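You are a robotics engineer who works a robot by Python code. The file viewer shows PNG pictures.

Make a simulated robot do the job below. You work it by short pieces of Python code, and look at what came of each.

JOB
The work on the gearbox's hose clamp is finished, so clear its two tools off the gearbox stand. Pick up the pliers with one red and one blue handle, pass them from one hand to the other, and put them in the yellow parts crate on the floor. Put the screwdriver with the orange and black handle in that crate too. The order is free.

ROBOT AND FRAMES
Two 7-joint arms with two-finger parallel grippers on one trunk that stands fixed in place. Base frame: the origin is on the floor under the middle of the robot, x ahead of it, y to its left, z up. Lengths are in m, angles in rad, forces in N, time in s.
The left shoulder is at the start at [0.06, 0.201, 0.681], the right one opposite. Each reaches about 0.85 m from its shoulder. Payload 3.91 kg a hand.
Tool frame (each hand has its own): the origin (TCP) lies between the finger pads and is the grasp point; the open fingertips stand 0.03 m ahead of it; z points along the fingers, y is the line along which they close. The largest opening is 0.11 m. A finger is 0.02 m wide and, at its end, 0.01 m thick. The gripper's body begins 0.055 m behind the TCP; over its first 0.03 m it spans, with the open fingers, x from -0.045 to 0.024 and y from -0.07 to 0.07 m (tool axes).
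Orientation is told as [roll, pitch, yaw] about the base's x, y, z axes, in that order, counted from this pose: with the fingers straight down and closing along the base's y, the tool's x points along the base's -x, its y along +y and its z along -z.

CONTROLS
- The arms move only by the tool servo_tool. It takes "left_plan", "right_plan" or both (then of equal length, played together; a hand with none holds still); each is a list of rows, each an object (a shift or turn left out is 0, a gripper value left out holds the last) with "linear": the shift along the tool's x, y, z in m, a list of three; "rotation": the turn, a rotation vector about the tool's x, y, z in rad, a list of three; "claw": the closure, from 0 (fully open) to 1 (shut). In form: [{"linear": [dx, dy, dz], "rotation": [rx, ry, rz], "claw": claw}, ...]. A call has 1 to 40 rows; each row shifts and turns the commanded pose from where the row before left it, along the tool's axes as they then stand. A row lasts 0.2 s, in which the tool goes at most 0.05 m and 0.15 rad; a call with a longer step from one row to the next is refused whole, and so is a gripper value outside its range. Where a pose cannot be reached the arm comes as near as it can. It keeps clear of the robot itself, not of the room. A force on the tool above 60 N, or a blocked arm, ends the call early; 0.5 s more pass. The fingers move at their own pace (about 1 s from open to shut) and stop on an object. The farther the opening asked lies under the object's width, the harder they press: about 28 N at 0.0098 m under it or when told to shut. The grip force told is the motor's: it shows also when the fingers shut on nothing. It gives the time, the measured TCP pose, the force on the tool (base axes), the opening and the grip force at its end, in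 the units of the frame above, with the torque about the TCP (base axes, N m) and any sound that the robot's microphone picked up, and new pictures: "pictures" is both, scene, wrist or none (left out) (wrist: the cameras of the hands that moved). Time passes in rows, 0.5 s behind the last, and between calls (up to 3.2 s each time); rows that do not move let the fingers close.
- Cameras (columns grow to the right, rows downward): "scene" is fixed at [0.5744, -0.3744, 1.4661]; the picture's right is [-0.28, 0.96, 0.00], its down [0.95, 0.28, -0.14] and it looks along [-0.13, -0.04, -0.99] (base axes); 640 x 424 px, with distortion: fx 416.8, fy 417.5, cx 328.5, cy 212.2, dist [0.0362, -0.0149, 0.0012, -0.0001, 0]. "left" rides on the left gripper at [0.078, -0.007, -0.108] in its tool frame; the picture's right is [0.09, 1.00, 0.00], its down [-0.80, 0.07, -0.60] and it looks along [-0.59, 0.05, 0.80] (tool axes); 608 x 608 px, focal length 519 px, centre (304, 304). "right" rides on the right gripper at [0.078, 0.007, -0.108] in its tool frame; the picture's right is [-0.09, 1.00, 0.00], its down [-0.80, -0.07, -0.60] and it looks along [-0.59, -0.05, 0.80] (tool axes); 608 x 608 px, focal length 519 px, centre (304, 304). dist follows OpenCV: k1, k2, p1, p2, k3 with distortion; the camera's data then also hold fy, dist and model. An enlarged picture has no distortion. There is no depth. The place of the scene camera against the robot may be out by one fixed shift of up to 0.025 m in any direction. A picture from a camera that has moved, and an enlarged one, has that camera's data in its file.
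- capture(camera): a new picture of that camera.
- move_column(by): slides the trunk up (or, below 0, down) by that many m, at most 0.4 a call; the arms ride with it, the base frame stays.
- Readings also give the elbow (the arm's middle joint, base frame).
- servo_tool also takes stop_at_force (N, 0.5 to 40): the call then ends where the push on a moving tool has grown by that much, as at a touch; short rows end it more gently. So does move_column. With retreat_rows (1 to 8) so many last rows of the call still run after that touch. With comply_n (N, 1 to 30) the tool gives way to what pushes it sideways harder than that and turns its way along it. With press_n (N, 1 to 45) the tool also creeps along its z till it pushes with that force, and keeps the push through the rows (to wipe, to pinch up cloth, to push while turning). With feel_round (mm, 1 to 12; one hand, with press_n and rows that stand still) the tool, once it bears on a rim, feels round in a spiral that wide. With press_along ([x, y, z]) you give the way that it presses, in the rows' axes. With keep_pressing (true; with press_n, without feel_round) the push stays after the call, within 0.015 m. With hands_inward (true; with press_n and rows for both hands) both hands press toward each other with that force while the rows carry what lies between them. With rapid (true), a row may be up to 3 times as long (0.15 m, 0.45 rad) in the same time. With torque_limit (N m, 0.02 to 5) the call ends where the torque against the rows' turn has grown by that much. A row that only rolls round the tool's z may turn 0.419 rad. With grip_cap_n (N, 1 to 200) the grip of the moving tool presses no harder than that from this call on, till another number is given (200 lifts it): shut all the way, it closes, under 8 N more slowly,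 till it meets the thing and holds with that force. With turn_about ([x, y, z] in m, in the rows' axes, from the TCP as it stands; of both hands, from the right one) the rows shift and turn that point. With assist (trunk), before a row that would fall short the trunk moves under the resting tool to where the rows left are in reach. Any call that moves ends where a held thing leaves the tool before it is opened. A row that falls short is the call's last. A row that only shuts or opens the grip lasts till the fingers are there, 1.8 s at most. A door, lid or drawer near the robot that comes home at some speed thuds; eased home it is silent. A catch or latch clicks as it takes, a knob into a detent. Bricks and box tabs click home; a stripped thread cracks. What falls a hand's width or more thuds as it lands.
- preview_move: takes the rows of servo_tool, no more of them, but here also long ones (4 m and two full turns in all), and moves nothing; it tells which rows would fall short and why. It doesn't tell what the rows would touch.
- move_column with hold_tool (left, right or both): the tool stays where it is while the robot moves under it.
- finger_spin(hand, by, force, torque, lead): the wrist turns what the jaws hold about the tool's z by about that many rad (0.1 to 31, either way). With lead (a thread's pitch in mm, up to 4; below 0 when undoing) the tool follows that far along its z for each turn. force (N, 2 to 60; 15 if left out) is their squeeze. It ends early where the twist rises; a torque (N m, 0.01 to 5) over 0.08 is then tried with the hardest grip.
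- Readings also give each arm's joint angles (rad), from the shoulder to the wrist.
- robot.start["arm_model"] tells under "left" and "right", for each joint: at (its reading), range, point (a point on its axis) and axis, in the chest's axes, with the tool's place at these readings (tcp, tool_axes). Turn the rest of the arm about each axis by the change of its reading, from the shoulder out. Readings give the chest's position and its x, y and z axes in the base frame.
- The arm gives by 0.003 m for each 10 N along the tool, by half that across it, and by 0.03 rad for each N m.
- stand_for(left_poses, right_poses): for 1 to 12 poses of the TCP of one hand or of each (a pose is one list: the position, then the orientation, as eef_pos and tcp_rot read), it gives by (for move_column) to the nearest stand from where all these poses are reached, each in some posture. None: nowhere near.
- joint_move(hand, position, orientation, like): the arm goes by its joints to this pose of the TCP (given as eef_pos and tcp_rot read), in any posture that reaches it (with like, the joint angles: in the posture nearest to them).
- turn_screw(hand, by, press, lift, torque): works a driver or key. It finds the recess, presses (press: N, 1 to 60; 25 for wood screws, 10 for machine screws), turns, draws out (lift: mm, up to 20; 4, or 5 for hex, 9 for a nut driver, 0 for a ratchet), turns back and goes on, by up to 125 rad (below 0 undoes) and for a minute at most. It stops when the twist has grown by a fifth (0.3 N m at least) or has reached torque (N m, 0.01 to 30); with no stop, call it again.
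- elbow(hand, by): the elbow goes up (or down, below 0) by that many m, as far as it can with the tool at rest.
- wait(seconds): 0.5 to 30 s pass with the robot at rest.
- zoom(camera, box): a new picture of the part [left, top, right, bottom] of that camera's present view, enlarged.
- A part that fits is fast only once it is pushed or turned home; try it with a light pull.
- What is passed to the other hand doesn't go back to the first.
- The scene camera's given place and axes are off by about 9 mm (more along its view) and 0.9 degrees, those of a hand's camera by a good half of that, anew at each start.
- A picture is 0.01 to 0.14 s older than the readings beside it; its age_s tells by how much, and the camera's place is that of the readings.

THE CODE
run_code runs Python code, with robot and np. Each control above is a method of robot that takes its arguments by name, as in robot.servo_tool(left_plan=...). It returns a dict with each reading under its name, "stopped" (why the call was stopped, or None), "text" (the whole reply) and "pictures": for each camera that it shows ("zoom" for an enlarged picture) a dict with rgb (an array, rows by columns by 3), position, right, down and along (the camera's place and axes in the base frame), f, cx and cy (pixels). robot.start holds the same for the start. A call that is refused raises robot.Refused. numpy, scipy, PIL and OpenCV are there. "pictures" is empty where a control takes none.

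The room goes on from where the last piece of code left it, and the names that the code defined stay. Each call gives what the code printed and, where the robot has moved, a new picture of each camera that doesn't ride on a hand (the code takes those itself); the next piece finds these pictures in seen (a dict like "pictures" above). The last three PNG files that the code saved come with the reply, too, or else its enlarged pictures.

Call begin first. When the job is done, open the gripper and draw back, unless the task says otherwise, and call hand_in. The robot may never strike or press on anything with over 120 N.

Request:
begin()

```text
The code runs in /workdir/runs/start0.
time: 0.0
left_eef_pos: [0.4378, -0.0788, 0.6588]
left_tcp_rot: [0.003, 0.001, -0.002]
left_ft_force: [0.5, -0.2, -0.1]
left_wrist_torque: [0.0, 0.02, 0.01]
left_finger_gap: 0.1099
left_grip_force: 0.0
left_joint angles: [-0.773, 0.77, -0.099, 1.367, -0.209, 1.243, 0.785]
left_elbow: [0.2265, 0.1309, 0.9632]
right_eef_pos: [0.368, -0.439, 0.6158]
right_tcp_rot: [0.003, 0.002, 0.0]
right_ft_force: [-0.9, 0.1, -0.3]
right_wrist_torque: [-0.01, 0.03, 0.01]
right_finger_gap: 0.1099
right_grip_force: 0.0
right_joint angles: [0.421, 0.192, -0.11, 1.768, -0.328, 1.026, -0.377]
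right_elbow: [0.1159, -0.3411, 0.9831]
trunk travel left (down, up): [-0.125, 0.465]
chest position: [0.001, -0.0006, 0.6798]
chest axes: [[1.0, 0.0, -0.0016], [0.0, 1.0, 0.0012], [0.0016, -0.0012, 1.0]]
at 0 s; pictures: scene
```

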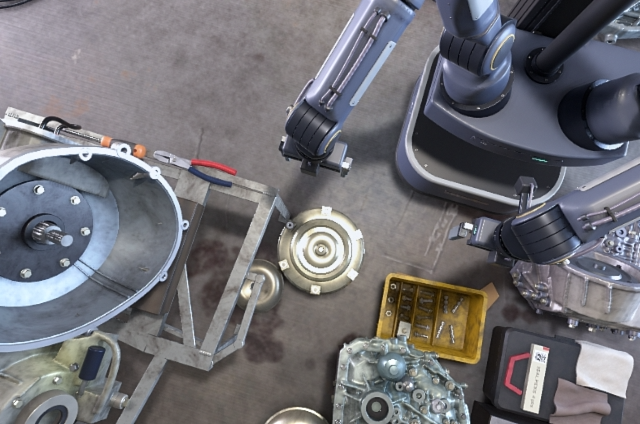

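```python
import numpy as np
from PIL import Image
print(robot.start.keys())
print(robot.start['arm_model'])
s=robot.start['pictures']['scene']
print({k:v for k,v in s.items() if k!='rgb'})
z=robot.zoom(camera='scene',box=[0,80,280,260])
Image.fromarray(z['pictures']['zoom']['rgb']).save('z1.png')
print({k:v for k,v in z['pictures']['zoom'].items() if k!='rgb'}, z['pictures']['zoom']['rgb'].shape)
l=robot.capture(camera='left');r=robot.capture(camera='right')
Image.fromarray(l['pictures']['left']['rgb']).save('l.png')
Image.fromarray(r['pictures']['right']['rgb']).save('r.png')
print(r['text'])
```

```text
dict_keys(['stopped', 'text', 'time', 'left_eef_pos', 'left_tcp_rot', 'left_ft_force', 'left_wrist_torque', 'left_finger_gap', 'left_grip_force', 'left_joint angles', 'left_elbow', 'right_eef_pos', 'right_tcp_rot', 'right_ft_force', 'right_wrist_torque', 'right_finger_gap', 'right_grip_force', 'right_joint angles', 'right_elbow', 'trunk travel left (down, up)', 'chest position', 'chest axes', 'pictures', 'arm_model'])
{'left': {'at': [-0.77405, 0.76917, -0.09948, 1.36572, -0.20892, 1.2432, 0.7854], 'range': [[-2.25147, 2.25147], [-1.46608, 2.05949], [-2.56563, 2.56563], [0.03491, 2.6529], [-2.86234, 2.86234], [-2.00713, 2.00713], [-3.00197, 3.00197]], 'point': [[0.0591, 0.1469, -0.151], [0.0589, 0.2022, 0.0001], [0.1092, 0.181, 0.0855], [0.2265, 0.1315, 0.2849], [0.2935, 0.0646, 0.253], [0.4357, -0.0775, 0.1853], [0.4358, -0.0776, 0.1153]], 'axis': [[-0.0015, 0.3441, 0.939], [0.6994, 0.6714, -0.2449], [-0.496, 0.2093, -0.8428], [0.6449, 0.7387, -0.1961], [-0.6703, 0.6699, 0.3192], [0.7071, 0.7072, 0.0005], [-0.0022, 0.0015, 1.0]], 'slides': [False, False, False, False, False, False, False], 'tcp': [0.4361, -0.0778, -0.0197], 'tool_axes': [[-1.0, 0.0, -0.0022], [0.0, 1.0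, -0.0015], [0.0022, -0.0015, -1.0]]}, 'right': {'at': [0.42062, 0.19164, -0.11013, 1.76767, -0.32882, 1.02643, -0.37769], 'range': [[-2.25147, 2.25147], [-1.46608, 2.05949], [-2.56563, 2.56563], [0.03491, 2.6529], [-2.86234, 2.86234], [-2.00713, 2.00713], [-3.00197, 3.00197]], 'point': [[0.0591, -0.1456, -0.1507], [0.0589, -0.2006, 0.0006], [0.0764, -0.242, 0.0915], [0.1172, -0.3387, 0.3035], [0.1967, -0.3702, 0.252], [0.3656, -0.4374, 0.1427], [0.3658, -0.4375, 0.0727]], 'axis': [[0.0015, 0.3417, -0.9398], [0.4079, 0.8578, 0.3126], [0.1724, -0.4086, 0.8963], [0.5039, 0.8184, 0.2762], [0.7963, -0.3163, -0.5156], [0.3689, 0.9295, -0.0005], [0.0023, -0.0015, -1.0]], 'slides': [False, False, False, False, False, False, False], 'tcp': [0.3661, -0.4377, -0.0623], 'tool_axes': [[-1.0, 0.0, -0.0023], [0.0, 1.0, -0.0015], [0.0023, -0.0015, -1.0]]}}
{'position': array([ 0.5744, -0.3744,  1.4661]), 'right': array([-0.2839,  0.9588,  0.    ]), 'down': array([ 0.9494,  0.2811, -0.1401]), 'along': array([-0.1343, -0.0398, -0.9901]), 'f': 416.8, 'cx': 328.5, 'cy': 212.2, 'fy': 417.5, 'dist': array([ 0.0362, -0.0149,  0.0012, -0.0001,  0.    ]), 'model': 'radial', 'age_s': 0.014}
{'position': array([ 0.5744, -0.3744,  1.4661]), 'right': array([-0.2839,  0.9588,  0.    ]), 'down': array([ 0.9494,  0.2811, -0.1401]), 'along': array([-0.1343, -0.0398, -0.9901]), 'f': 970.6, 'cx': 752.4, 'cy': 308.9, 'age_s': 0.014} (422, 640, 3)
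taken
at 0 s; pictures: z1.png, l.png, r.png
```

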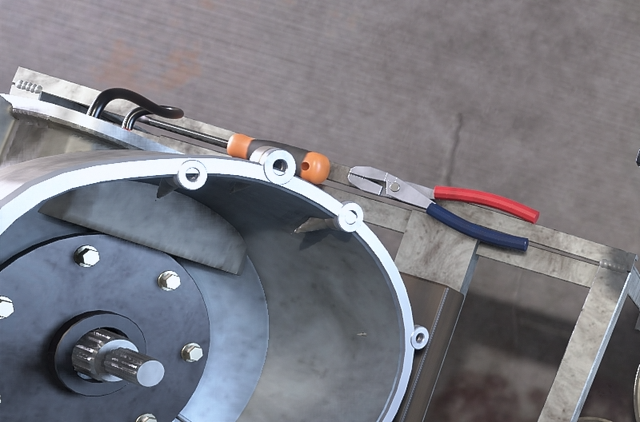

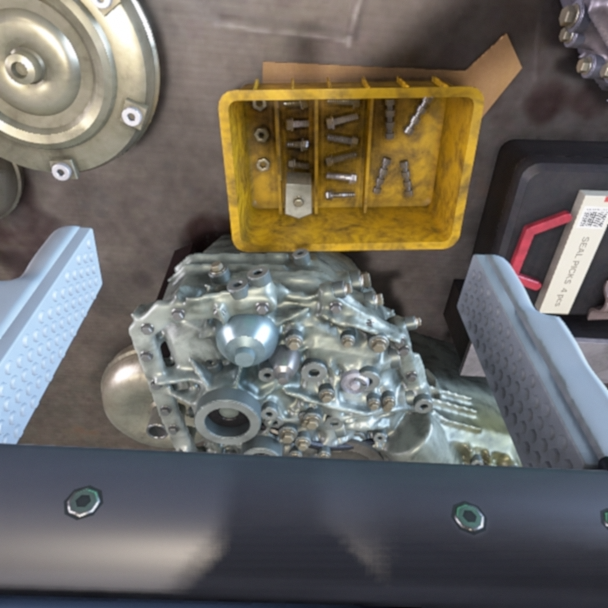

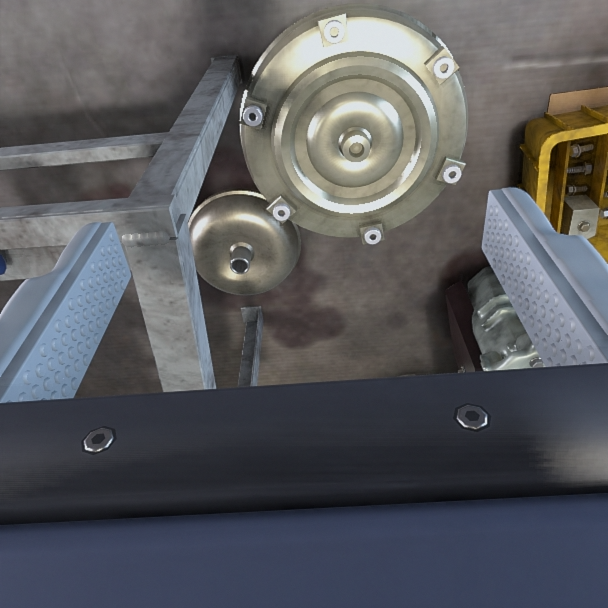

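```python
import cv2
from scipy.spatial.transform import Rotation as Rot
np.set_printoptions(precision=4,suppress=True)
R0=np.array([[-1,0,0],[0,1,0],[0,0,-1.]]).T
def rmat(rpy): return Rot.from_euler('xyz',rpy).as_matrix()@R0
def rpy_of(R): return Rot.from_matrix(R@R0.T).as_euler('xyz')
def ray(c,u,v):
    if 'dist' in c and c['dist'] is not None:
        K=np.array([[c['f'],0,c['cx']],[0,c.get('fy',c['f']),c['cy']],[0,0,1]])
        p=cv2.undistortPoints(np.array([[[u,v]]],float),K,np.array(c['dist'],float))[0,0]
    else: p=[(u-c['cx'])/c['f'],(v-c['cy'])/c.get('fy',c['f'])]
    d=np.array(c['along'])+p[0]*np.array(c['right'])+p[1]*np.array(c['down'])
    return np.array(c['position']),d/np.linalg.norm(d)
def onz(c,u,v,z):
    o,d=ray(c,u,v); return o+d*(z-o[2])/d[2]
def proj(c,P):
    q=np.array(P)-c['position']; x=q@c['right']/(q@c['along']); y=q@c['down']/(q@c['along'])
    if 'dist' in c:
        k1,k2,p1,p2,k3=c['dist']; r2=x*x+y*y; s=1+k1*r2+k2*r2*r2+k3*r2**3
        x,y=x*s+2*p1*x*y+p2*(r2+2*x*x), y*s+p1*(r2+2*y*y)+2*p2*x*y
    return np.array([c['cx']+c['f']*x,c['cy']+c.get('fy',c['f'])*y])
def tri(*obs):
    A=np.zeros((3,3));b=np.zeros(3);rs=[]
    for c,u,v in obs:
        o,d=ray(c,u,v);M=np.eye(3)-np.outer(d,d);A+=M;b+=M@o;rs.append((o,M))
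    P=np.linalg.solve(A,b)
    return P,[round(float(np.linalg.norm(M@(P-o))),4) for o,M in rs]
def save(p,n): Image.fromarray(p['rgb']).save(n)
def zoom(cam,box,n):
    p=robot.zoom(camera=cam,box=box)['pictures']['zoom'];save(p,n);return p
def cap(cam,n):
    p=robot.capture(camera=cam)['pictures'][cam];save(p,n);return p
S0=s;L0=l['pictures']['left'];Rr0=r['pictures']['right']
print({k:v for k,v in Rr0.items() if k!='rgb'})
Z1=zoom('scene',[140,130,260,210],'z1.png')
Z2=zoom('scene',[40,100,160,180],'z2.png')
Z3=zoom('scene',[350,250,530,370],'z3.png')
print(tri((S0,276,193),(Rr0,172,205)))
print(tri((S0,321,250),(Rr0,356,148),(L0,19,69)))
print(tri((S0,389,274),(L0,224,94)))
print(tri((S0,486,294),(L0,480,91)))
print(tri((S0,377,336),(L0,236,249)))
print(tri((S0,477,362),(L0,456,246)))
```

```text
{'position': array([ 0.2899, -0.4331,  0.7245]), 'right': array([0.0883, 0.9961, 0.0005]), 'down': array([ 0.8022, -0.0714,  0.5928]), 'along': array([ 0.5905, -0.0519, -0.8054]), 'f': 518.9, 'cx': 304.0, 'cy': 304.0, 'age_s': 0.045}
(array([ 0.4265, -0.545 ,  0.4178]), [0.0143, 0.0143])
(array([ 0.5176, -0.4026,  0.1207]), [0.0142, 0.0143, 0.0088])
(array([ 0.5334, -0.1757,  0.0949]), [0.0104, 0.0104])
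(array([0.5008, 0.1276, 0.1266]), [0.0079, 0.0079])
(array([ 0.7277, -0.1607,  0.1356]), [0.0162, 0.0162])
(array([0.7069, 0.1502, 0.1282]), [0.0109, 0.0109])
at 0 s; pictures: z1.png, z2.png, z3.png
```

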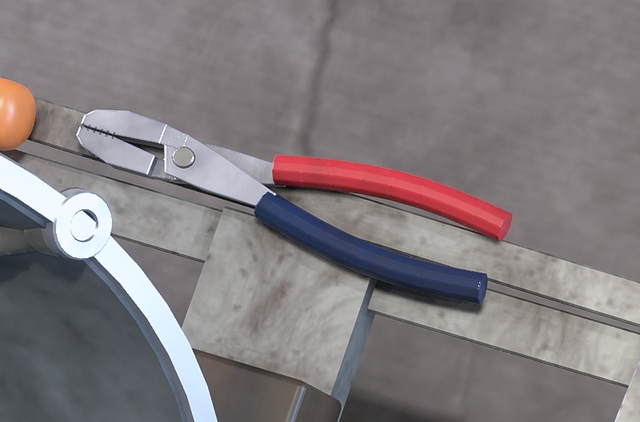

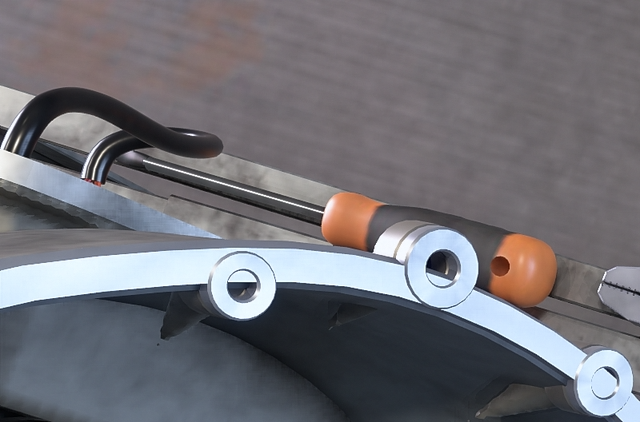

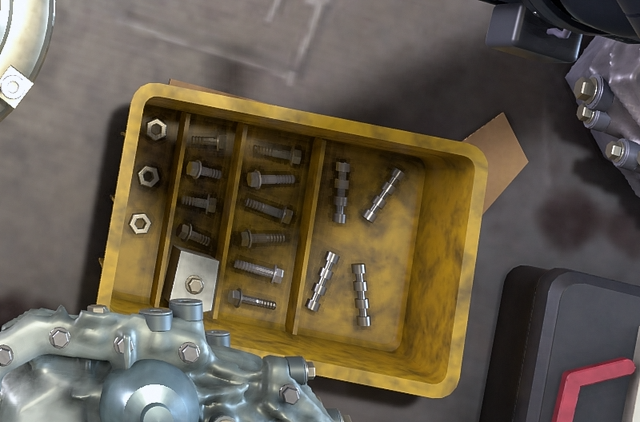

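```python
ST={'r':robot.start}
def upd(r):
    ST['r']=r; return r
def pose(h):
    r=ST['r'];return np.array(r[h+'_eef_pos']),rmat(r[h+'_tcp_rot'])
def rows_to(p0,Ra,p1,Rb,step=0.04,rstep=0.12,n=None):
    rv=Rot.from_matrix(Ra.T@Rb).as_rotvec()
    if n is None: n=max(1,int(np.ceil(max(np.linalg.norm(p1-p0)/step,np.linalg.norm(rv)/rstep))))
    rows=[];R=Ra.copy();dp=(p1-p0)/n;dR=Rot.from_rotvec(rv/n).as_matrix()
    for i in range(n):
        rows.append({'linear':[float(x) for x in R.T@dp],'rotation':[float(x) for x in rv/n]});R=R@dR
    return rows
def show(r,hs=('left','right')):
    for h in hs:
        print(h,'p',np.array(r[h+'_eef_pos']),'rpy',np.array(r[h+'_tcp_rot']),'F',r[h+'_ft_force'],'T',r[h+'_wrist_torque'],'gap',r[h+'_finger_gap'],'grip',r[h+'_grip_force'],'\n   q',r[h+'_joint angles'],'elb',r[h+'_elbow'])
    print('stopped',r['stopped'],'t',r['time'],'chest',r.get('chest position'))
    ks=['left_','right_','time:','chest','trunk']
    ex=[l for l in r['text'].split('\n') if not any(l.startswith(k) for k in ks)]
    if ex: print('  TXT:',' | '.join(ex))
def plan(h,p=None,R=None,step=0.04,rstep=0.12,n=None):
    p0,Ra=pose(h)
    return rows_to(p0,Ra,p0 if p is None else np.array(p,float),Ra if R is None else R,step,rstep,n)
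def prev(h,p=None,R=None,**k):
    r=robot.preview_move(**{h+'_plan':plan(h,p,R,**k)});print(r['text']);return r
def move(h,p=None,R=None,step=0.04,rstep=0.12,n=None,claw=None,quiet=False,**k):
    rows=plan(h,p,R,step,rstep,n)
    if claw is not None: rows[0]['claw']=claw
    for i in range(0,len(rows),40):
        r=upd(robot.servo_tool(**{h+'_plan':rows[i:i+40]},**k))
        if r['stopped']: break
    if not quiet: show(r,(h,))
    return r
for zz in (0.42,0.45):
    print(zz,[onz(S0,u,v,zz) for u,v in [(155,154),(175,160),(236,172),(231,184),(145,152),(103,141),(60,129)]])
prev('right',[0.30,-0.55,0.78],rmat([0,0,0]))
```

```text
0.42 [array([ 0.4142, -0.8868,  0.42  ]), array([ 0.4146, -0.8328,  0.42  ]), array([ 0.4001, -0.6735,  0.42  ]), array([ 0.4335, -0.6759,  0.42  ]), array([ 0.4165, -0.913 ,  0.42  ]), array([ 0.4197, -1.0251,  0.42  ]), array([ 0.4211, -1.1408,  0.42  ])]
0.45 [array([ 0.4188, -0.8722,  0.45  ]), array([ 0.4192, -0.8197,  0.45  ]), array([ 0.4051, -0.6649,  0.45  ]), array([ 0.4375, -0.6672,  0.45  ]), array([ 0.4211, -0.8975,  0.45  ]), array([ 0.4242, -1.0065,  0.45  ]), array([ 0.4255, -1.1188,  0.45  ])]
every row is in reach
at 0 s; pictures: scene
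```

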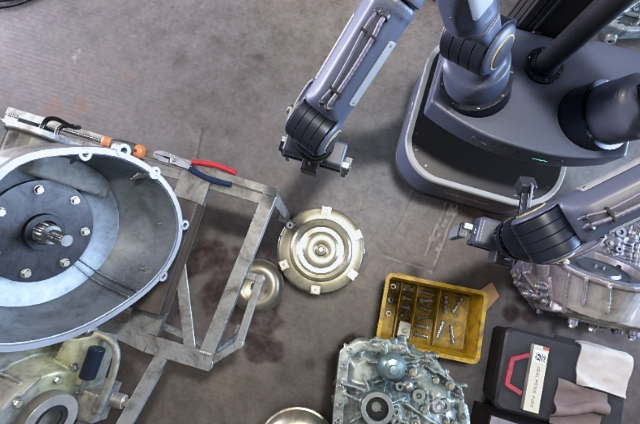

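```python
move('right',[0.33,-0.52,0.76],rmat([0,0,-0.8]))
C1=cap('right','r1.png')
move('right',[0.27,-0.68,0.72],rmat([0,0,-0.5]))
C2=cap('right','r2.png')
```

```text
right p [ 0.3299 -0.5195  0.7612] rpy [ 0.002 -0.003 -0.802] F [-0.3, -0.1, -0.7] T [0.01, 0.02, 0.02] gap 0.1099 grip 0.2 
   q [0.443, 0.073, -0.211, 1.368, -0.26, 1.484, 0.141] elb [0.0815, -0.3262, 0.9962]
stopped None t 2.4 chest [0.0009, -0.0007, 0.6798]
  TXT: right joints allow a turn about the tool's z of: [2.793, -3.142]
right p [ 0.2689 -0.6799  0.719 ] rpy [ 0.002  0.003 -0.495] F [0.5, 0.2, -0.2] T [-0.04, -0.06, 0.0] gap 0.1099 grip 0.1 
   q [0.846, 0.368, -0.339, 0.963, -0.023, 1.511, -0.651] elb [0.1374, -0.396, 0.9482]
stopped None t 3.9 chest [0.0009, -0.001, 0.6798]
  TXT: right joints allow a turn about the tool's z of: [3.84, -2.443]
at 4 s; pictures: scene, r1.png, r2.png
```

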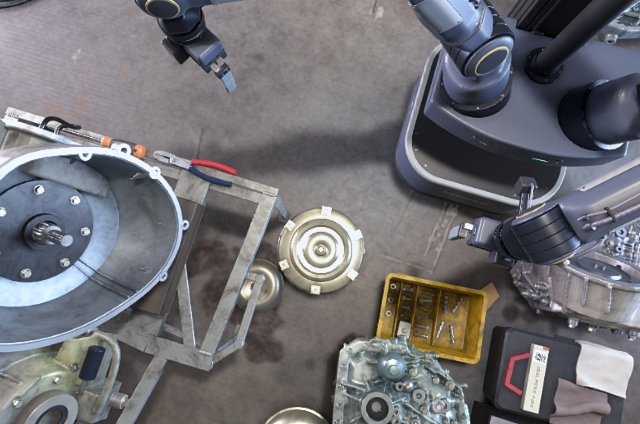

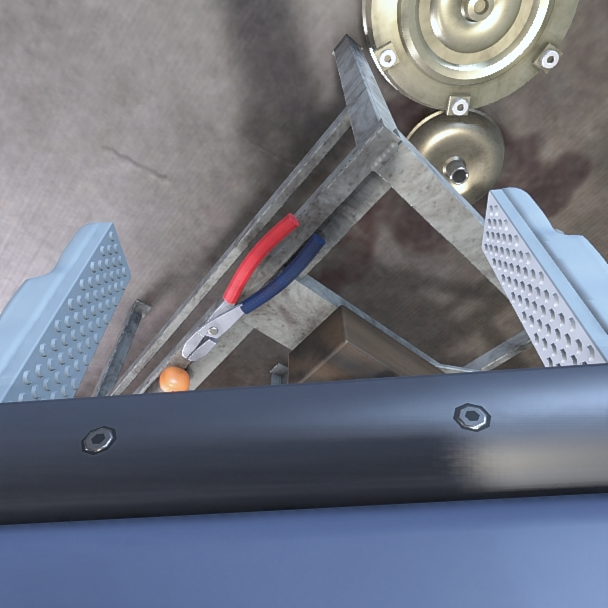

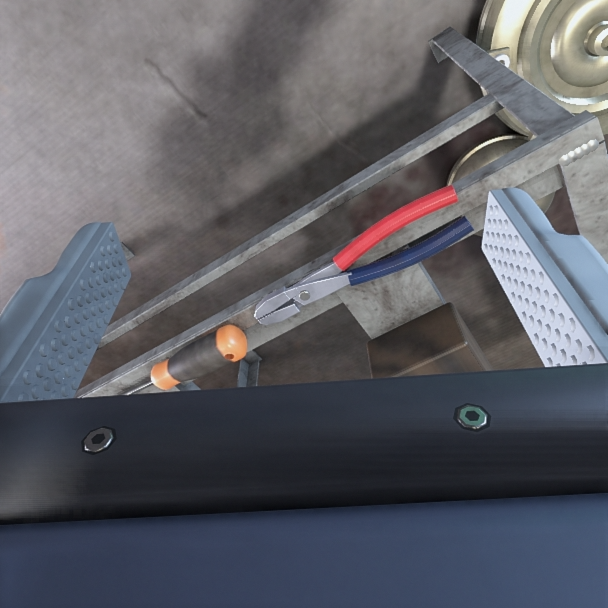

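```python
print('pivot',tri((C1,212,331),(C2,304,296)), tri((C1,212,331),(C2,304,296),(Z1,184,157)))
print('red end',tri((C1,295,218),(C2,454,193)))
print('blue end',tri((C1,321,238),(C2,470,224)))
print('tip',tri((C1,185,357),(C2,256,318)))
print('corner',tri((C1,385,124),(C2,597,113),(Rr0,172,205)))
Zc2=zoom('right',[230,150,490,410],'z1.png')
prev('right',[0.25,-0.72,0.72],rmat([0,-0.6,-0.8]))
```

```text
pivot (array([ 0.4219, -0.7811,  0.4605]), [0.0006, 0.0006]) (array([ 0.4241, -0.7957,  0.4567]), [0.0096, 0.0121, 0.0213])
red end (array([ 0.4122, -0.6329,  0.4473]), [0.0006, 0.0006])
blue end (array([ 0.443 , -0.633 ,  0.4495]), [0.0009, 0.0009])
tip (array([ 0.4201, -0.8321,  0.4574]), [0.0005, 0.0005])
corner (array([ 0.4157, -0.5214,  0.4445]), [0.0008, 0.0015, 0.0008])
every row is in reach
at 4 s; pictures: scene, z1.png
```

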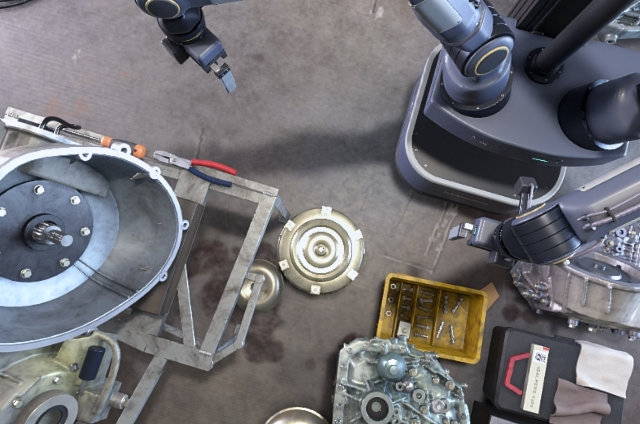

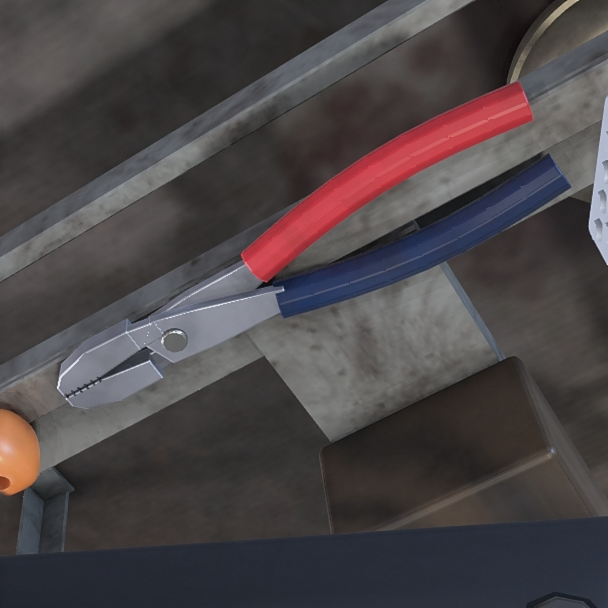

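```python
move('right',[0.25,-0.70,0.72],rmat([0,-0.7,-0.8]))
C3=cap('right','r1.png')
move('right',[0.22,-0.80,0.68],rmat([0,-0.7,-0.45]))
C4=cap('right','r2.png')
```

```text
right p [ 0.2511 -0.701   0.7207] rpy [-0.003 -0.703 -0.799] F [0.3, -0.5, -0.6] T [0.02, -0.01, 0.0] gap 0.1099 grip 0.1 
   q [0.946, 0.04, -0.333, 1.578, 0.431, 0.604, -0.803] elb [0.0684, -0.3283, 0.9932]
stopped None t 5.7 chest [0.0007, -0.0008, 0.6798]
  TXT: right joints allow a turn about the tool's z of: [3.84, -2.094]
right p [ 0.2197 -0.7987  0.6796] rpy [-0.006 -0.696 -0.448] F [0.8, 0.3, 1.0] T [0.04, 0.0, -0.01] gap 0.1099 grip 0.0 
   q [1.285, 0.45, -0.333, 1.054, 0.859, 1.082, -1.398] elb [0.1018, -0.4366, 0.9195]
stopped None t 6.7 chest [0.0007, -0.0011, 0.6798]
  TXT: right joints allow a turn about the tool's z of: [4.538, -1.745]
at 7 s; pictures: scene, r1.png, r2.png
```

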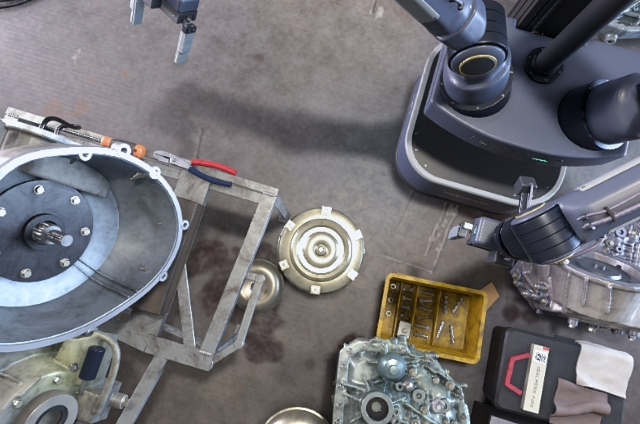

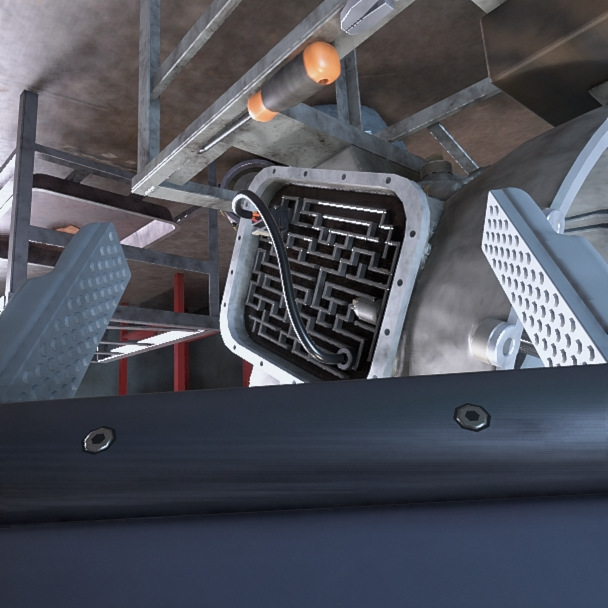

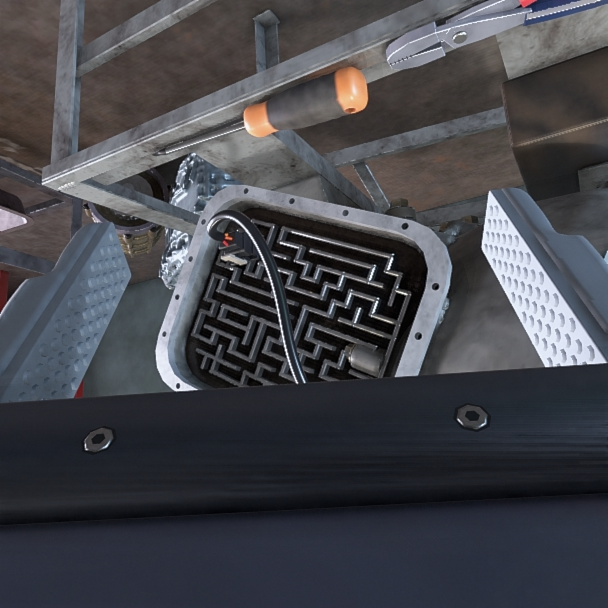

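```python
print('hole',tri((C3,322,77),(C4,351,109),(C2,229,356)))
print('sd tip',tri((C3,201,151),(C4,157,154)))
print('ferrule',tri((C3,250,116),(C4,245,125)))
print('boss',tri((C3,507,345),(Z2,441,266)))
print('boss2',tri((C3,557,221),(Z1,84,224)))
print('pan corner',tri((C3,424,208),(C4,436,287)))
print('hose bot',tri((C3,243,203),(C4,222,228)))
print('frame corner',tri((C3,133,190),(C4,44,184)))
for c,n in ((C3,'r1.png'),(C4,'r2.png')):
    Image.fromarray(c['rgb'][::-1,::-1]).resize((1000,1000),Image.LANCZOS).save(n)
```

```text
hole (array([ 0.4273, -0.8648,  0.4803]), [0.0027, 0.0014, 0.0016])
sd tip (array([ 0.4263, -1.0607,  0.4534]), [0.0014, 0.0014])
ferrule (array([ 0.4172, -0.9536,  0.4687]), [0.0004, 0.0004])
boss (array([ 0.4762, -0.7815,  0.7168]), [0.0157, 0.0157])
boss2 (array([ 0.4882, -0.745 ,  0.6431]), [0.0179, 0.0179])
pan corner (array([ 0.4848, -0.8263,  0.6038]), [0.0109, 0.0109])
hose bot (array([ 0.4304, -0.9886,  0.5427]), [0.0025, 0.0025])
frame corner (array([ 0.4069, -1.1999,  0.4501]), [0.0021, 0.0021])
at 7 s; pictures: r1.png, r2.png
```

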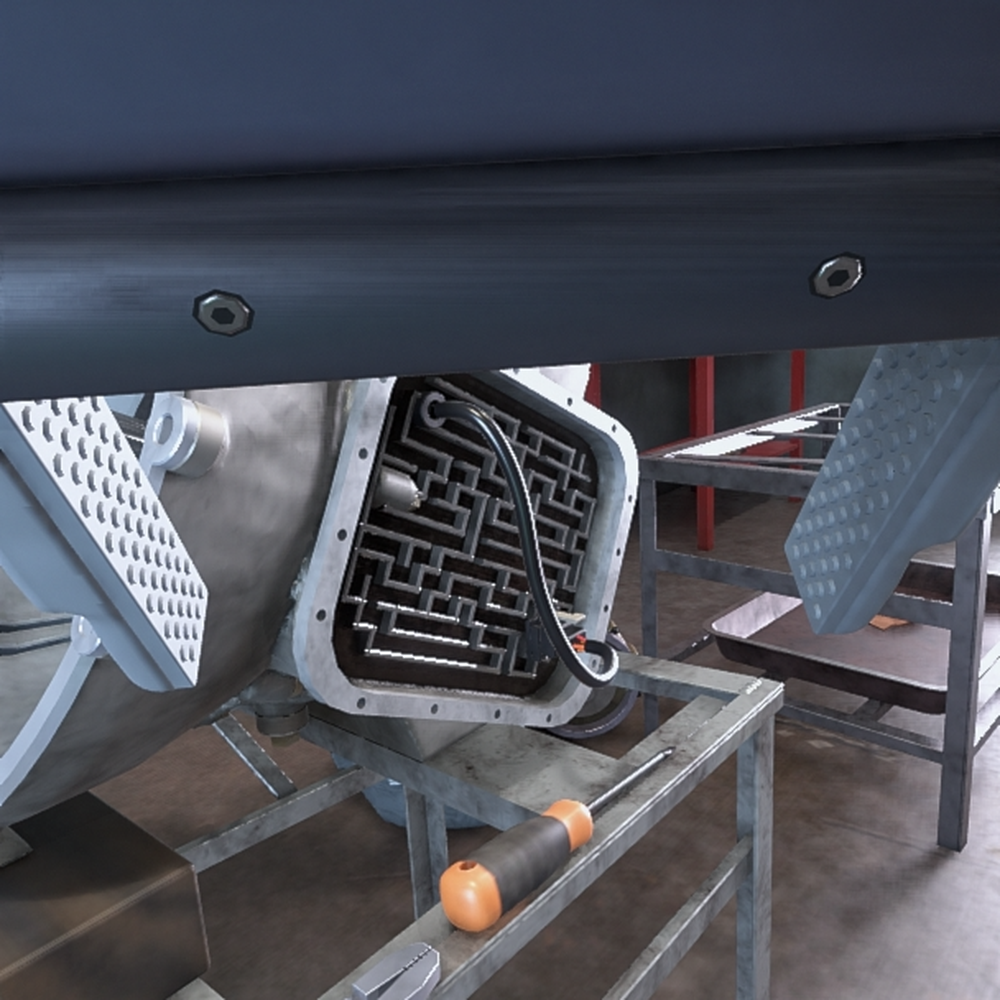

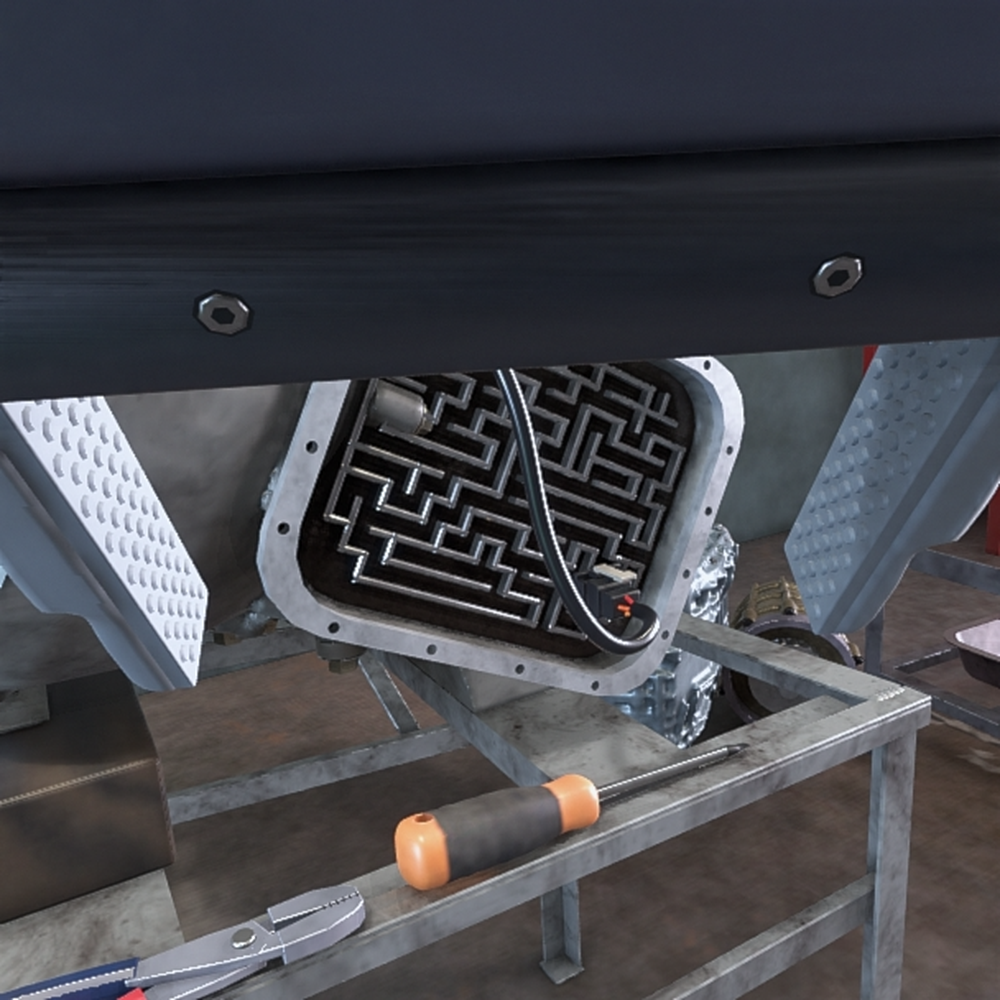

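```python
move('right',[0.20,-0.80,0.80],rmat([0,-0.95,-0.3]))
C5=cap('right','r1.png')
move('right',[0.30,-0.58,0.80],rmat([0,-0.85,-1.0]))
C6=cap('right','r2.png')
```

```text
right p [ 0.1978 -0.8004  0.8014] rpy [-0.003 -0.955 -0.3  ] F [-0.8, -1.1, -0.1] T [-0.01, -0.02, 0.02] gap 0.1099 grip 0.1 
   q [1.501, 0.429, -0.234, 0.801, 1.087, 1.407, -1.457] elb [0.0693, -0.4396, 0.9207]
stopped None t 8.0 chest [0.0007, -0.0011, 0.6798]
  TXT: right joints allow a turn about the tool's z of: [4.363, -1.571]
right p [ 0.3011 -0.5785  0.7999] rpy [ 0.001 -0.85  -1.004] F [-0.8, 0.1, 0.0] T [0.02, -0.03, 0.01] gap 0.1099 grip 0.1 
   q [1.553, -0.375, 0.541, 1.864, 0.033, 0.454, -0.03] elb [0.0558, -0.1931, 1.0175]
stopped None t 9.8 chest [0.0008, -0.0005, 0.6793]
  TXT: right joints allow a turn about the tool's z of: [3.665, -3.665]
at 10 s; pictures: scene, r1.png, r2.png
```

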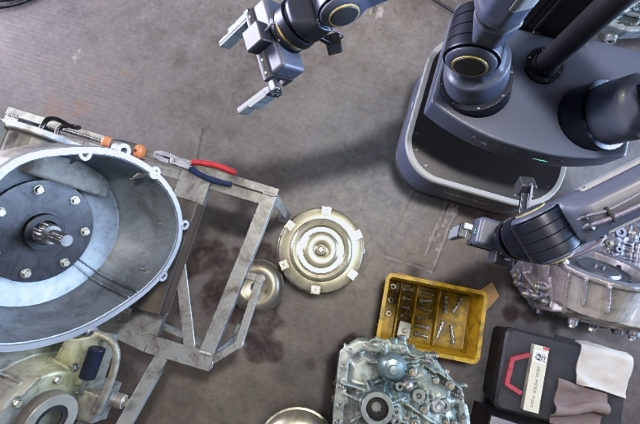

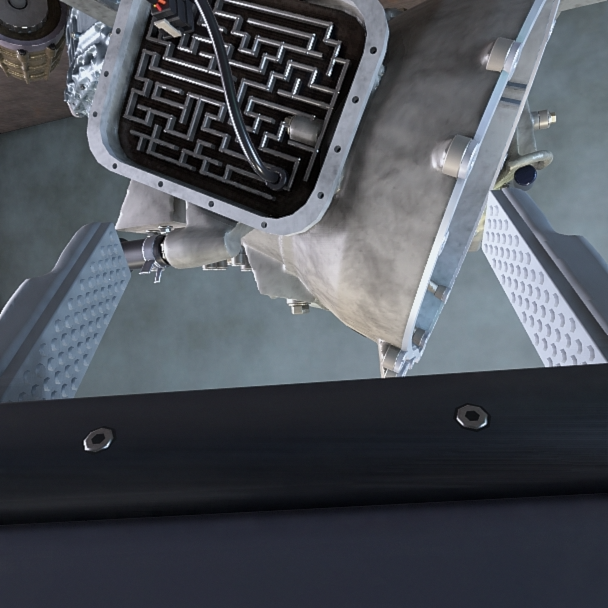

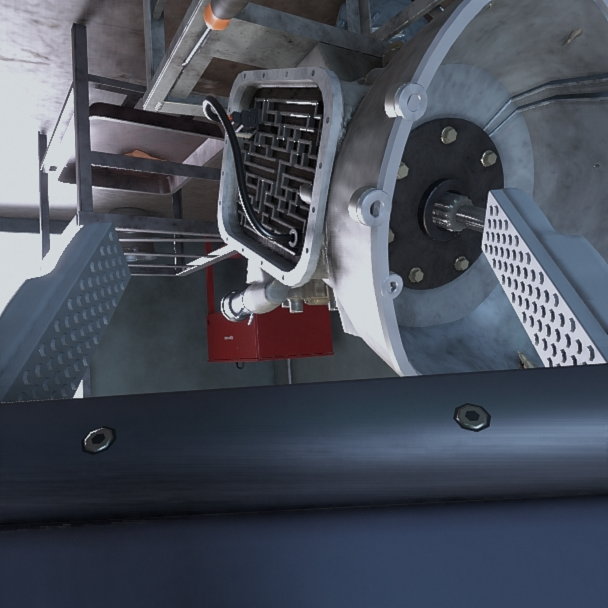

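```python
print('bossA',tri((C3,507,345),(C5,470,159),(C6,376,209)))
print('bossB',tri((C3,557,221),(C5,516,57),(C6,413,100)))
print('hosetop',tri((C3,345,358),(C5,275,178),(C6,293,237)))
print('pan holes',tri((C4,436,287),(C5,373,50)), tri((C4,418,336),(C5,355,100)))
print('pan hole3',tri((C4,346,213),(C3,343,177)))
print('pan hole4',tri((C4,405,227),(C3,389,180)))
# hose path: C5 points vs C6 polyline
def poly(pts,n=30):
    pts=np.array(pts,float);return np.concatenate([np.linspace(a,b,n) for a,b in zip(pts[:-1],pts[1:])])
h6=poly([(293,237),(270,238),(255,228),(245,205),(240,165),(232,135),(220,110),(210,98),(205,105)])
for u,v in [(262,172),(248,150),(235,115),(225,70),(213,30),(203,2)]:
    best=min((tri((C5,u,v),(C6,a,b)) for a,b in h6),key=lambda t:t[1][0]);print('hose',best)
print(robot.stand_for(right_poses=[[0.424,-0.89,0.475]+list(rpy_of(rmat([0,-0.9,-1.3])))])['text'])
zoom('scene',[200,0,380,120],'z1.png');
```

```text
bossA (array([ 0.4735, -0.7662,  0.7112]), [0.0017, 0.0006, 0.0019])
bossB (array([ 0.4865, -0.73  ,  0.6397]), [0.0037, 0.0008, 0.0031])
hosetop (array([ 0.4902, -0.9269,  0.6972]), [0.002, 0.0013, 0.0012])
pan holes (array([ 0.4818, -0.832 ,  0.6139]), [0.0016, 0.0016]) (array([ 0.4852, -0.8502,  0.6481]), [0.0012, 0.0012])
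pan hole3 (array([ 0.4737, -0.8947,  0.5405]), [0.0006, 0.0006])
pan hole4 (array([ 0.4777, -0.8475,  0.5626]), [0.0011, 0.0011])
hose (array([ 0.4612, -0.9267,  0.699 ]), [0.0001, 0.0001])
hose (array([ 0.446 , -0.9306,  0.6839]), [0.0001, 0.0001])
hose (array([ 0.4413, -0.9374,  0.657 ]), [0.0003, 0.0003])
hose (array([ 0.4415, -0.9433,  0.6206]), [0.0002, 0.0002])
hose (array([ 0.4376, -0.9491,  0.5895]), [0.0002, 0.0002])
hose (array([ 0.4312, -0.9525,  0.5701]), [0.0002, 0.0002])
by: None
at 10 s; pictures: scene, z1.png
```

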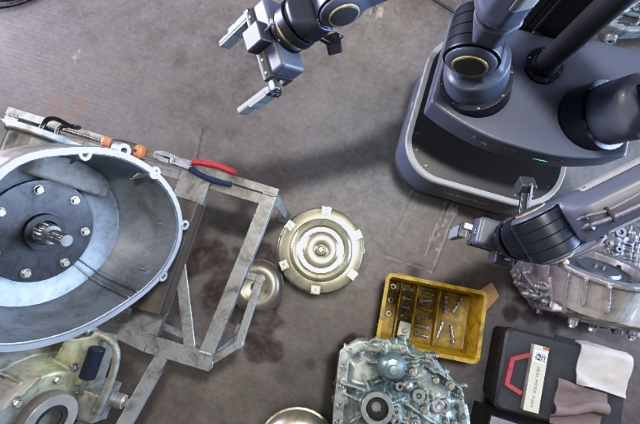

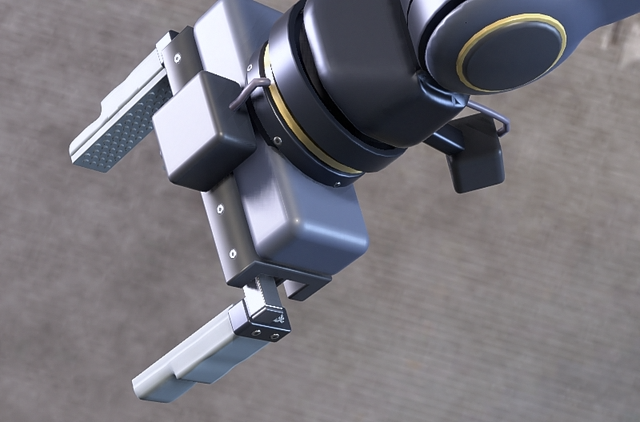

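```python
prev('right',[0.39,-0.62,0.60],rmat([0,-0.3,-np.pi/2]))
move('right',[0.36,-0.60,0.68],rmat([0,-0.3,-np.pi/2]))
move('right',[0.37,-0.655,0.58],rmat([0,-0.3,-np.pi/2]))
C7=cap('right','r1.png')
move('right',[0.425,-0.64,0.56],rmat([0,-0.35,-np.pi/2]))
C8=cap('right','r2.png')
```

```text
every row is in reach
right p [ 0.3618 -0.6002  0.682 ] rpy [-0.001 -0.298 -1.566] F [-0.6, -0.3, 0.1] T [0.02, -0.03, 0.0] gap 0.1099 grip 0.1 
   q [1.531, 0.433, 1.203, 1.428, -1.021, 1.342, 1.293] elb [0.0654, -0.44, 0.9234]
stopped None t 12.1 chest [0.0009, -0.0009, 0.6801]
  TXT: right joints allow a turn about the tool's z of: [1.745, -4.363]
right p [ 0.3677 -0.6542  0.58  ] rpy [-0.001 -0.298 -1.566] F [0.6, 0.1, 0.1] T [-0.02, 0.03, 0.04] gap 0.1099 grip 0.0 
   q [1.461, 0.674, 1.066, 1.358, -1.211, 1.215, 1.302] elb [0.0836, -0.4893, 0.8572]
stopped None t 13.8 chest [0.0005, -0.001, 0.6804]
  TXT: right joints allow a turn about the tool's z of: [1.745, -4.363]
right p [ 0.4241 -0.6405  0.5577] rpy [ 0.    -0.351 -1.574] F [-0.3, -0.6, 0.1] T [0.0, -0.01, 0.0] gap 0.1099 grip 0.0 
   q [1.26, 0.766, 0.981, 1.278, -1.328, 1.239, 1.431] elb [0.1321, -0.4967, 0.8339]
stopped None t 14.7 chest [0.0007, -0.001, 0.6805]
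  TXT: right joints allow a turn about the tool's z of: [1.571, -4.363]
at 15 s; pictures: scene, r1.png, r2.png
```

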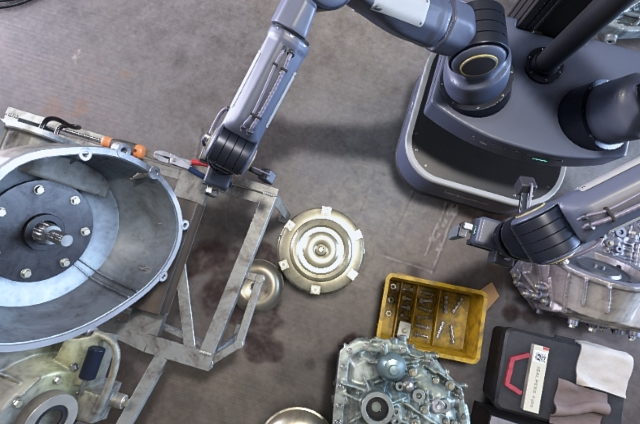

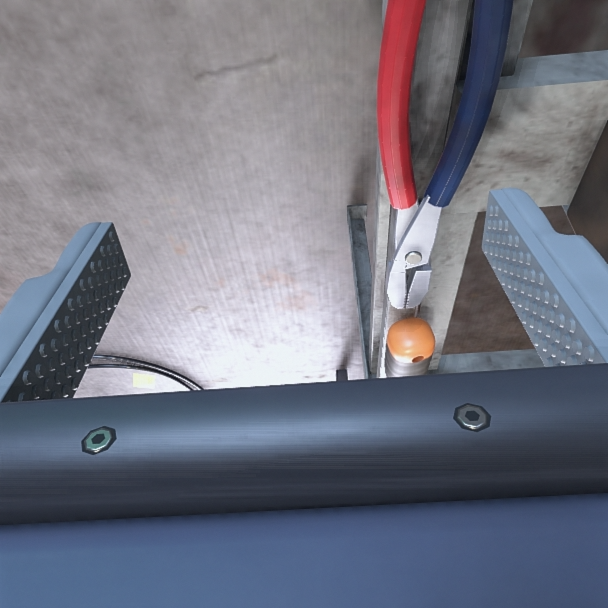

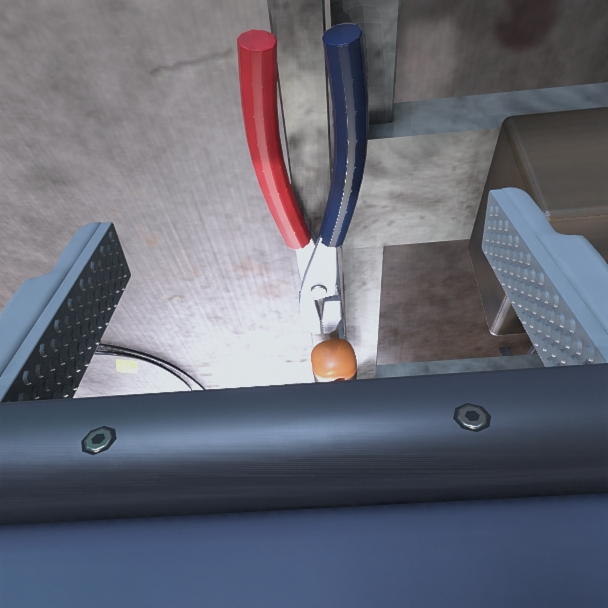

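```python
print('pivot',tri((C7,413,258),(C8,319,290),(C1,212,331),(C2,304,296)), tri((C7,413,258),(C8,319,290)))
print('red end',tri((C8,257,40),(C1,295,218),(C2,454,193)))
print('blue end',tri((C8,342,34),(C1,321,238),(C2,470,224)))
print('plate corner',tri((C7,477,211),(C8,383,246)))
print('plate corner2',tri((C7,518,57),(C8,394,103)))
print('red start',tri((C7,403,207),(C8,298,247)),'blue start',tri((C7,437,205),(C8,332,245)))
for z in (0.452,):
  for n,pts in (('red out',[(237,45),(240,100),(248,150),(265,200),(287,245)]),('blue out',[(362,40),(368,100),(366,150),(357,200),(343,243)]),('head',[(297,252),(301,285),(300,310),(338,252),(341,290),(343,315)])):
    print(n,[onz(C8,u,v,z)[:2] for u,v in pts])
print('rail edges',[onz(C8,u,v,0.446)[:2] for u,v in [(268,5),(323,5),(331,5),(398,5),(393,120)]])
Zc8=zoom('right',[200,0,440,400],'z1.png')
```

```text
pivot (array([ 0.423 , -0.782 ,  0.4591]), [0.0011, 0.0003, 0.0012, 0.0003]) (array([ 0.4231, -0.7774,  0.4627]), [0.0002, 0.0002])
red end (array([ 0.4104, -0.6326,  0.4514]), [0.0011, 0.0017, 0.0006])
blue end (array([ 0.4409, -0.6327,  0.4535]), [0.001, 0.0017, 0.0009])
plate corner (array([ 0.4606, -0.7614,  0.446 ]), [0.0007, 0.0007])
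plate corner2 (array([ 0.4632, -0.6749,  0.4391]), [0.0004, 0.0004])
red start (array([ 0.4146, -0.7376,  0.4624]), [0.0, 0.0]) blue start (array([ 0.4321, -0.7382,  0.4623]), [0.0001, 0.0001])
red out [array([ 0.4027, -0.6346]), array([ 0.3995, -0.657 ]), array([ 0.3983, -0.6818]), array([ 0.4012, -0.7128]), array([ 0.4079, -0.7477])]
blue out [array([ 0.4478, -0.6375]), array([ 0.4504, -0.6625]), array([ 0.4499, -0.6876]), array([ 0.4459, -0.718 ]), array([ 0.4382, -0.7497])]
head [array([ 0.4127, -0.7543]), array([ 0.412 , -0.7857]), array([ 0.4088, -0.8133]), array([ 0.4353, -0.7571]), array([ 0.4359, -0.7941]), array([ 0.4364, -0.8231])]
rail edges [array([ 0.4154, -0.6248]), array([ 0.4346, -0.6268]), array([ 0.4374, -0.6271]), array([ 0.461 , -0.6295]), array([ 0.4619, -0.6778])]
at 15 s; pictures: z1.png
```

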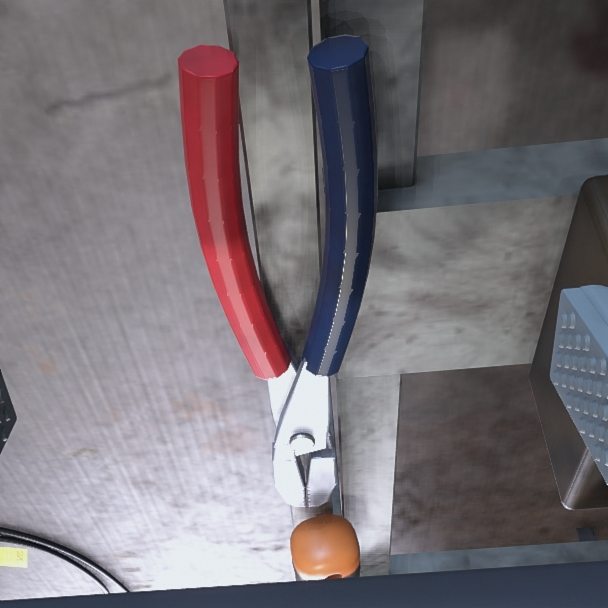

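```python
prev('left',[0.50,0.06,0.42],rmat([0,0,0]))
move('left',[0.50,0.10,0.52],rmat([0,0,0]))
L1=cap('left','l1.png')
move('left',[0.48,-0.04,0.42],rmat([0,0,0]))
L2=cap('left','l2.png')
```

```text
every row is in reach
left p [0.5017 0.1018 0.521 ] rpy [ 0.003  0.001 -0.002] F [0.5, -0.9, -0.2] T [-0.01, 0.0, -0.01] gap 0.1099 grip 0.1 
   q [-0.367, 0.801, -0.18, 1.6, -0.283, 0.853, 0.435] elb [0.2891, 0.201, 0.9316]
stopped None t 16.8 chest [0.0008, -0.0007, 0.6805]
  TXT: left joints allow a turn about the tool's z of: [4.014, -3.491]
left p [ 0.4787 -0.042   0.4207] rpy [-0.004  0.001  0.003] F [0.4, -0.3, -0.1] T [-0.04, 0.01, 0.0] gap 0.1099 grip 0.1 
   q [-0.571, 1.168, -0.161, 1.457, -0.241, 0.7, 0.695] elb [0.3223, 0.0906, 0.8658]
stopped None t 18.3 chest [0.0008, -0.001, 0.6805]
  TXT: left joints allow a turn about the tool's z of: [4.189, -3.142]
at 18 s; pictures: scene, l1.png, l2.png
```

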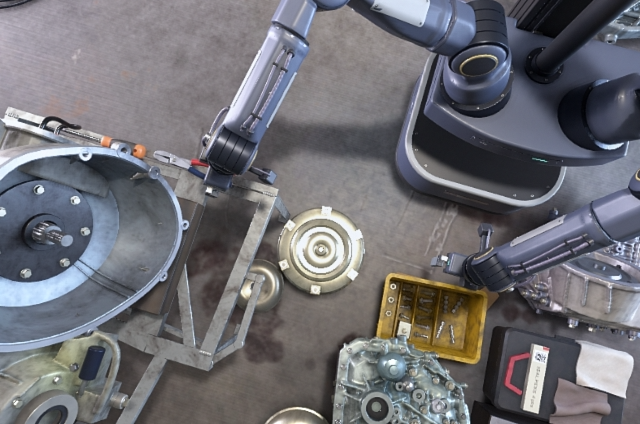

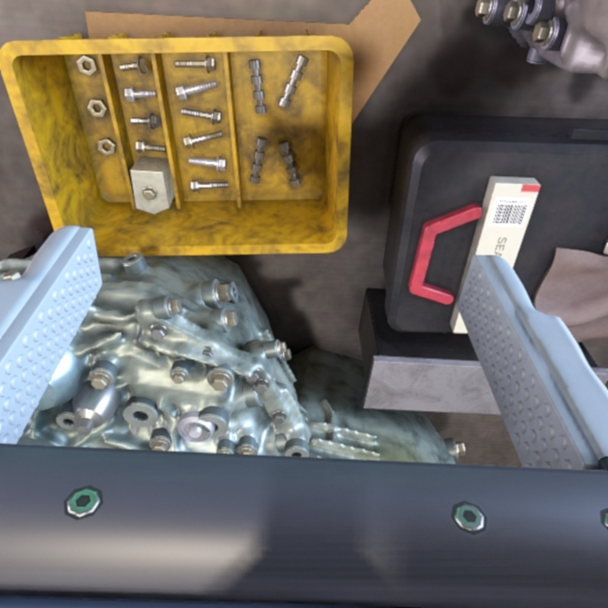

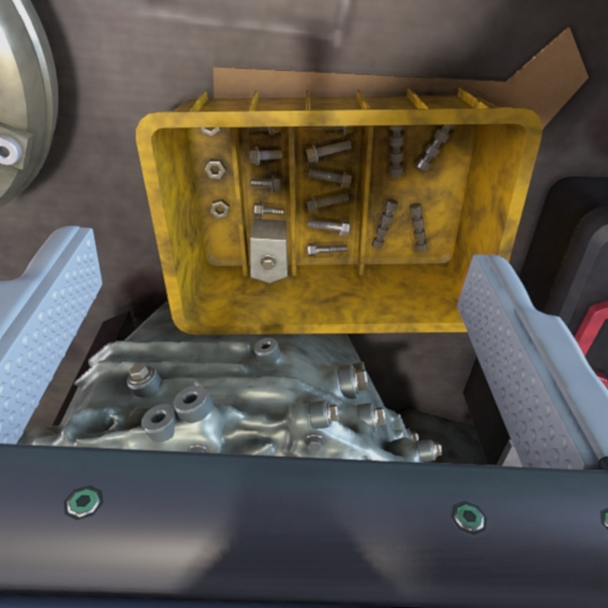

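```python
print('rim near-right',tri((L0,479,92),(L1,347,41),(L2,536,113)))
print('rim near-left',tri((L0,223,95),(L1,4,46),(L2,141,118)))
print('rim far-right',tri((L0,455,245),(L1,342,249)))
print('rim far-left',tri((L0,237,249),(L2,180,330)))
print('nut',tri((L0,262,164),(L1,106,146),(L2,219,209)))
print('block bolt',tri((L0,298,202),(L1,149,194),(L2,268,263)))
print('div3 far end',tri((L0,365,211),(L1,239,206),(L2,362,273)))
print('div2 far end',tri((L1,179,207),(L2,294,274)))
print('spool',tri((L0,408,194),(L1,296,184),(L2,421,249)))
print('casing boss',tri((L0,301,257),(L1,131,261),(L2,266,346)))
print('casing boss2',tri((L0,259,275),(L2,190,398)))
print('casing dome',tri((L0,243,356),(Z3,153,420)))
print('casing ring',tri((L0,315,371),(L1,140,414)))
zoom('left',[130,80,550,400],'z1.png');
```

```text
rim near-right (array([0.5054, 0.1424, 0.1092]), [0.0021, 0.0003, 0.002])
rim near-left (array([ 0.5373, -0.1679,  0.1091]), [0.0007, 0.0002, 0.0008])
rim far-right (array([0.7168, 0.166 , 0.1141]), [0.0014, 0.0014])
rim far-left (array([ 0.7487, -0.147 ,  0.1157]), [0.0004, 0.0004])
nut (array([ 0.6587, -0.1208,  0.0144]), [0.0009, 0.0006, 0.0008])
block bolt (array([ 0.6958, -0.063 ,  0.0574]), [0.0012, 0.0009, 0.0009])
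div3 far end (array([0.7093, 0.0417, 0.0414]), [0.0016, 0.0013, 0.0014])
div2 far end (array([ 0.7199, -0.0328,  0.0383]), [0.0003, 0.0003])
spool (array([0.6885, 0.1097, 0.0114]), [0.0017, 0.0005, 0.0013])
casing boss (array([ 0.7219, -0.057 ,  0.1653]), [0.0018, 0.0016, 0.0025])
casing boss2 (array([ 0.6976, -0.1085,  0.2557]), [0.0008, 0.0008])
casing dome (array([ 0.7759, -0.1293,  0.3061]), [0.0102, 0.0102])
casing ring (array([ 0.8209, -0.0295,  0.2841]), [0.0011, 0.0011])
at 18 s; pictures: z1.png
```

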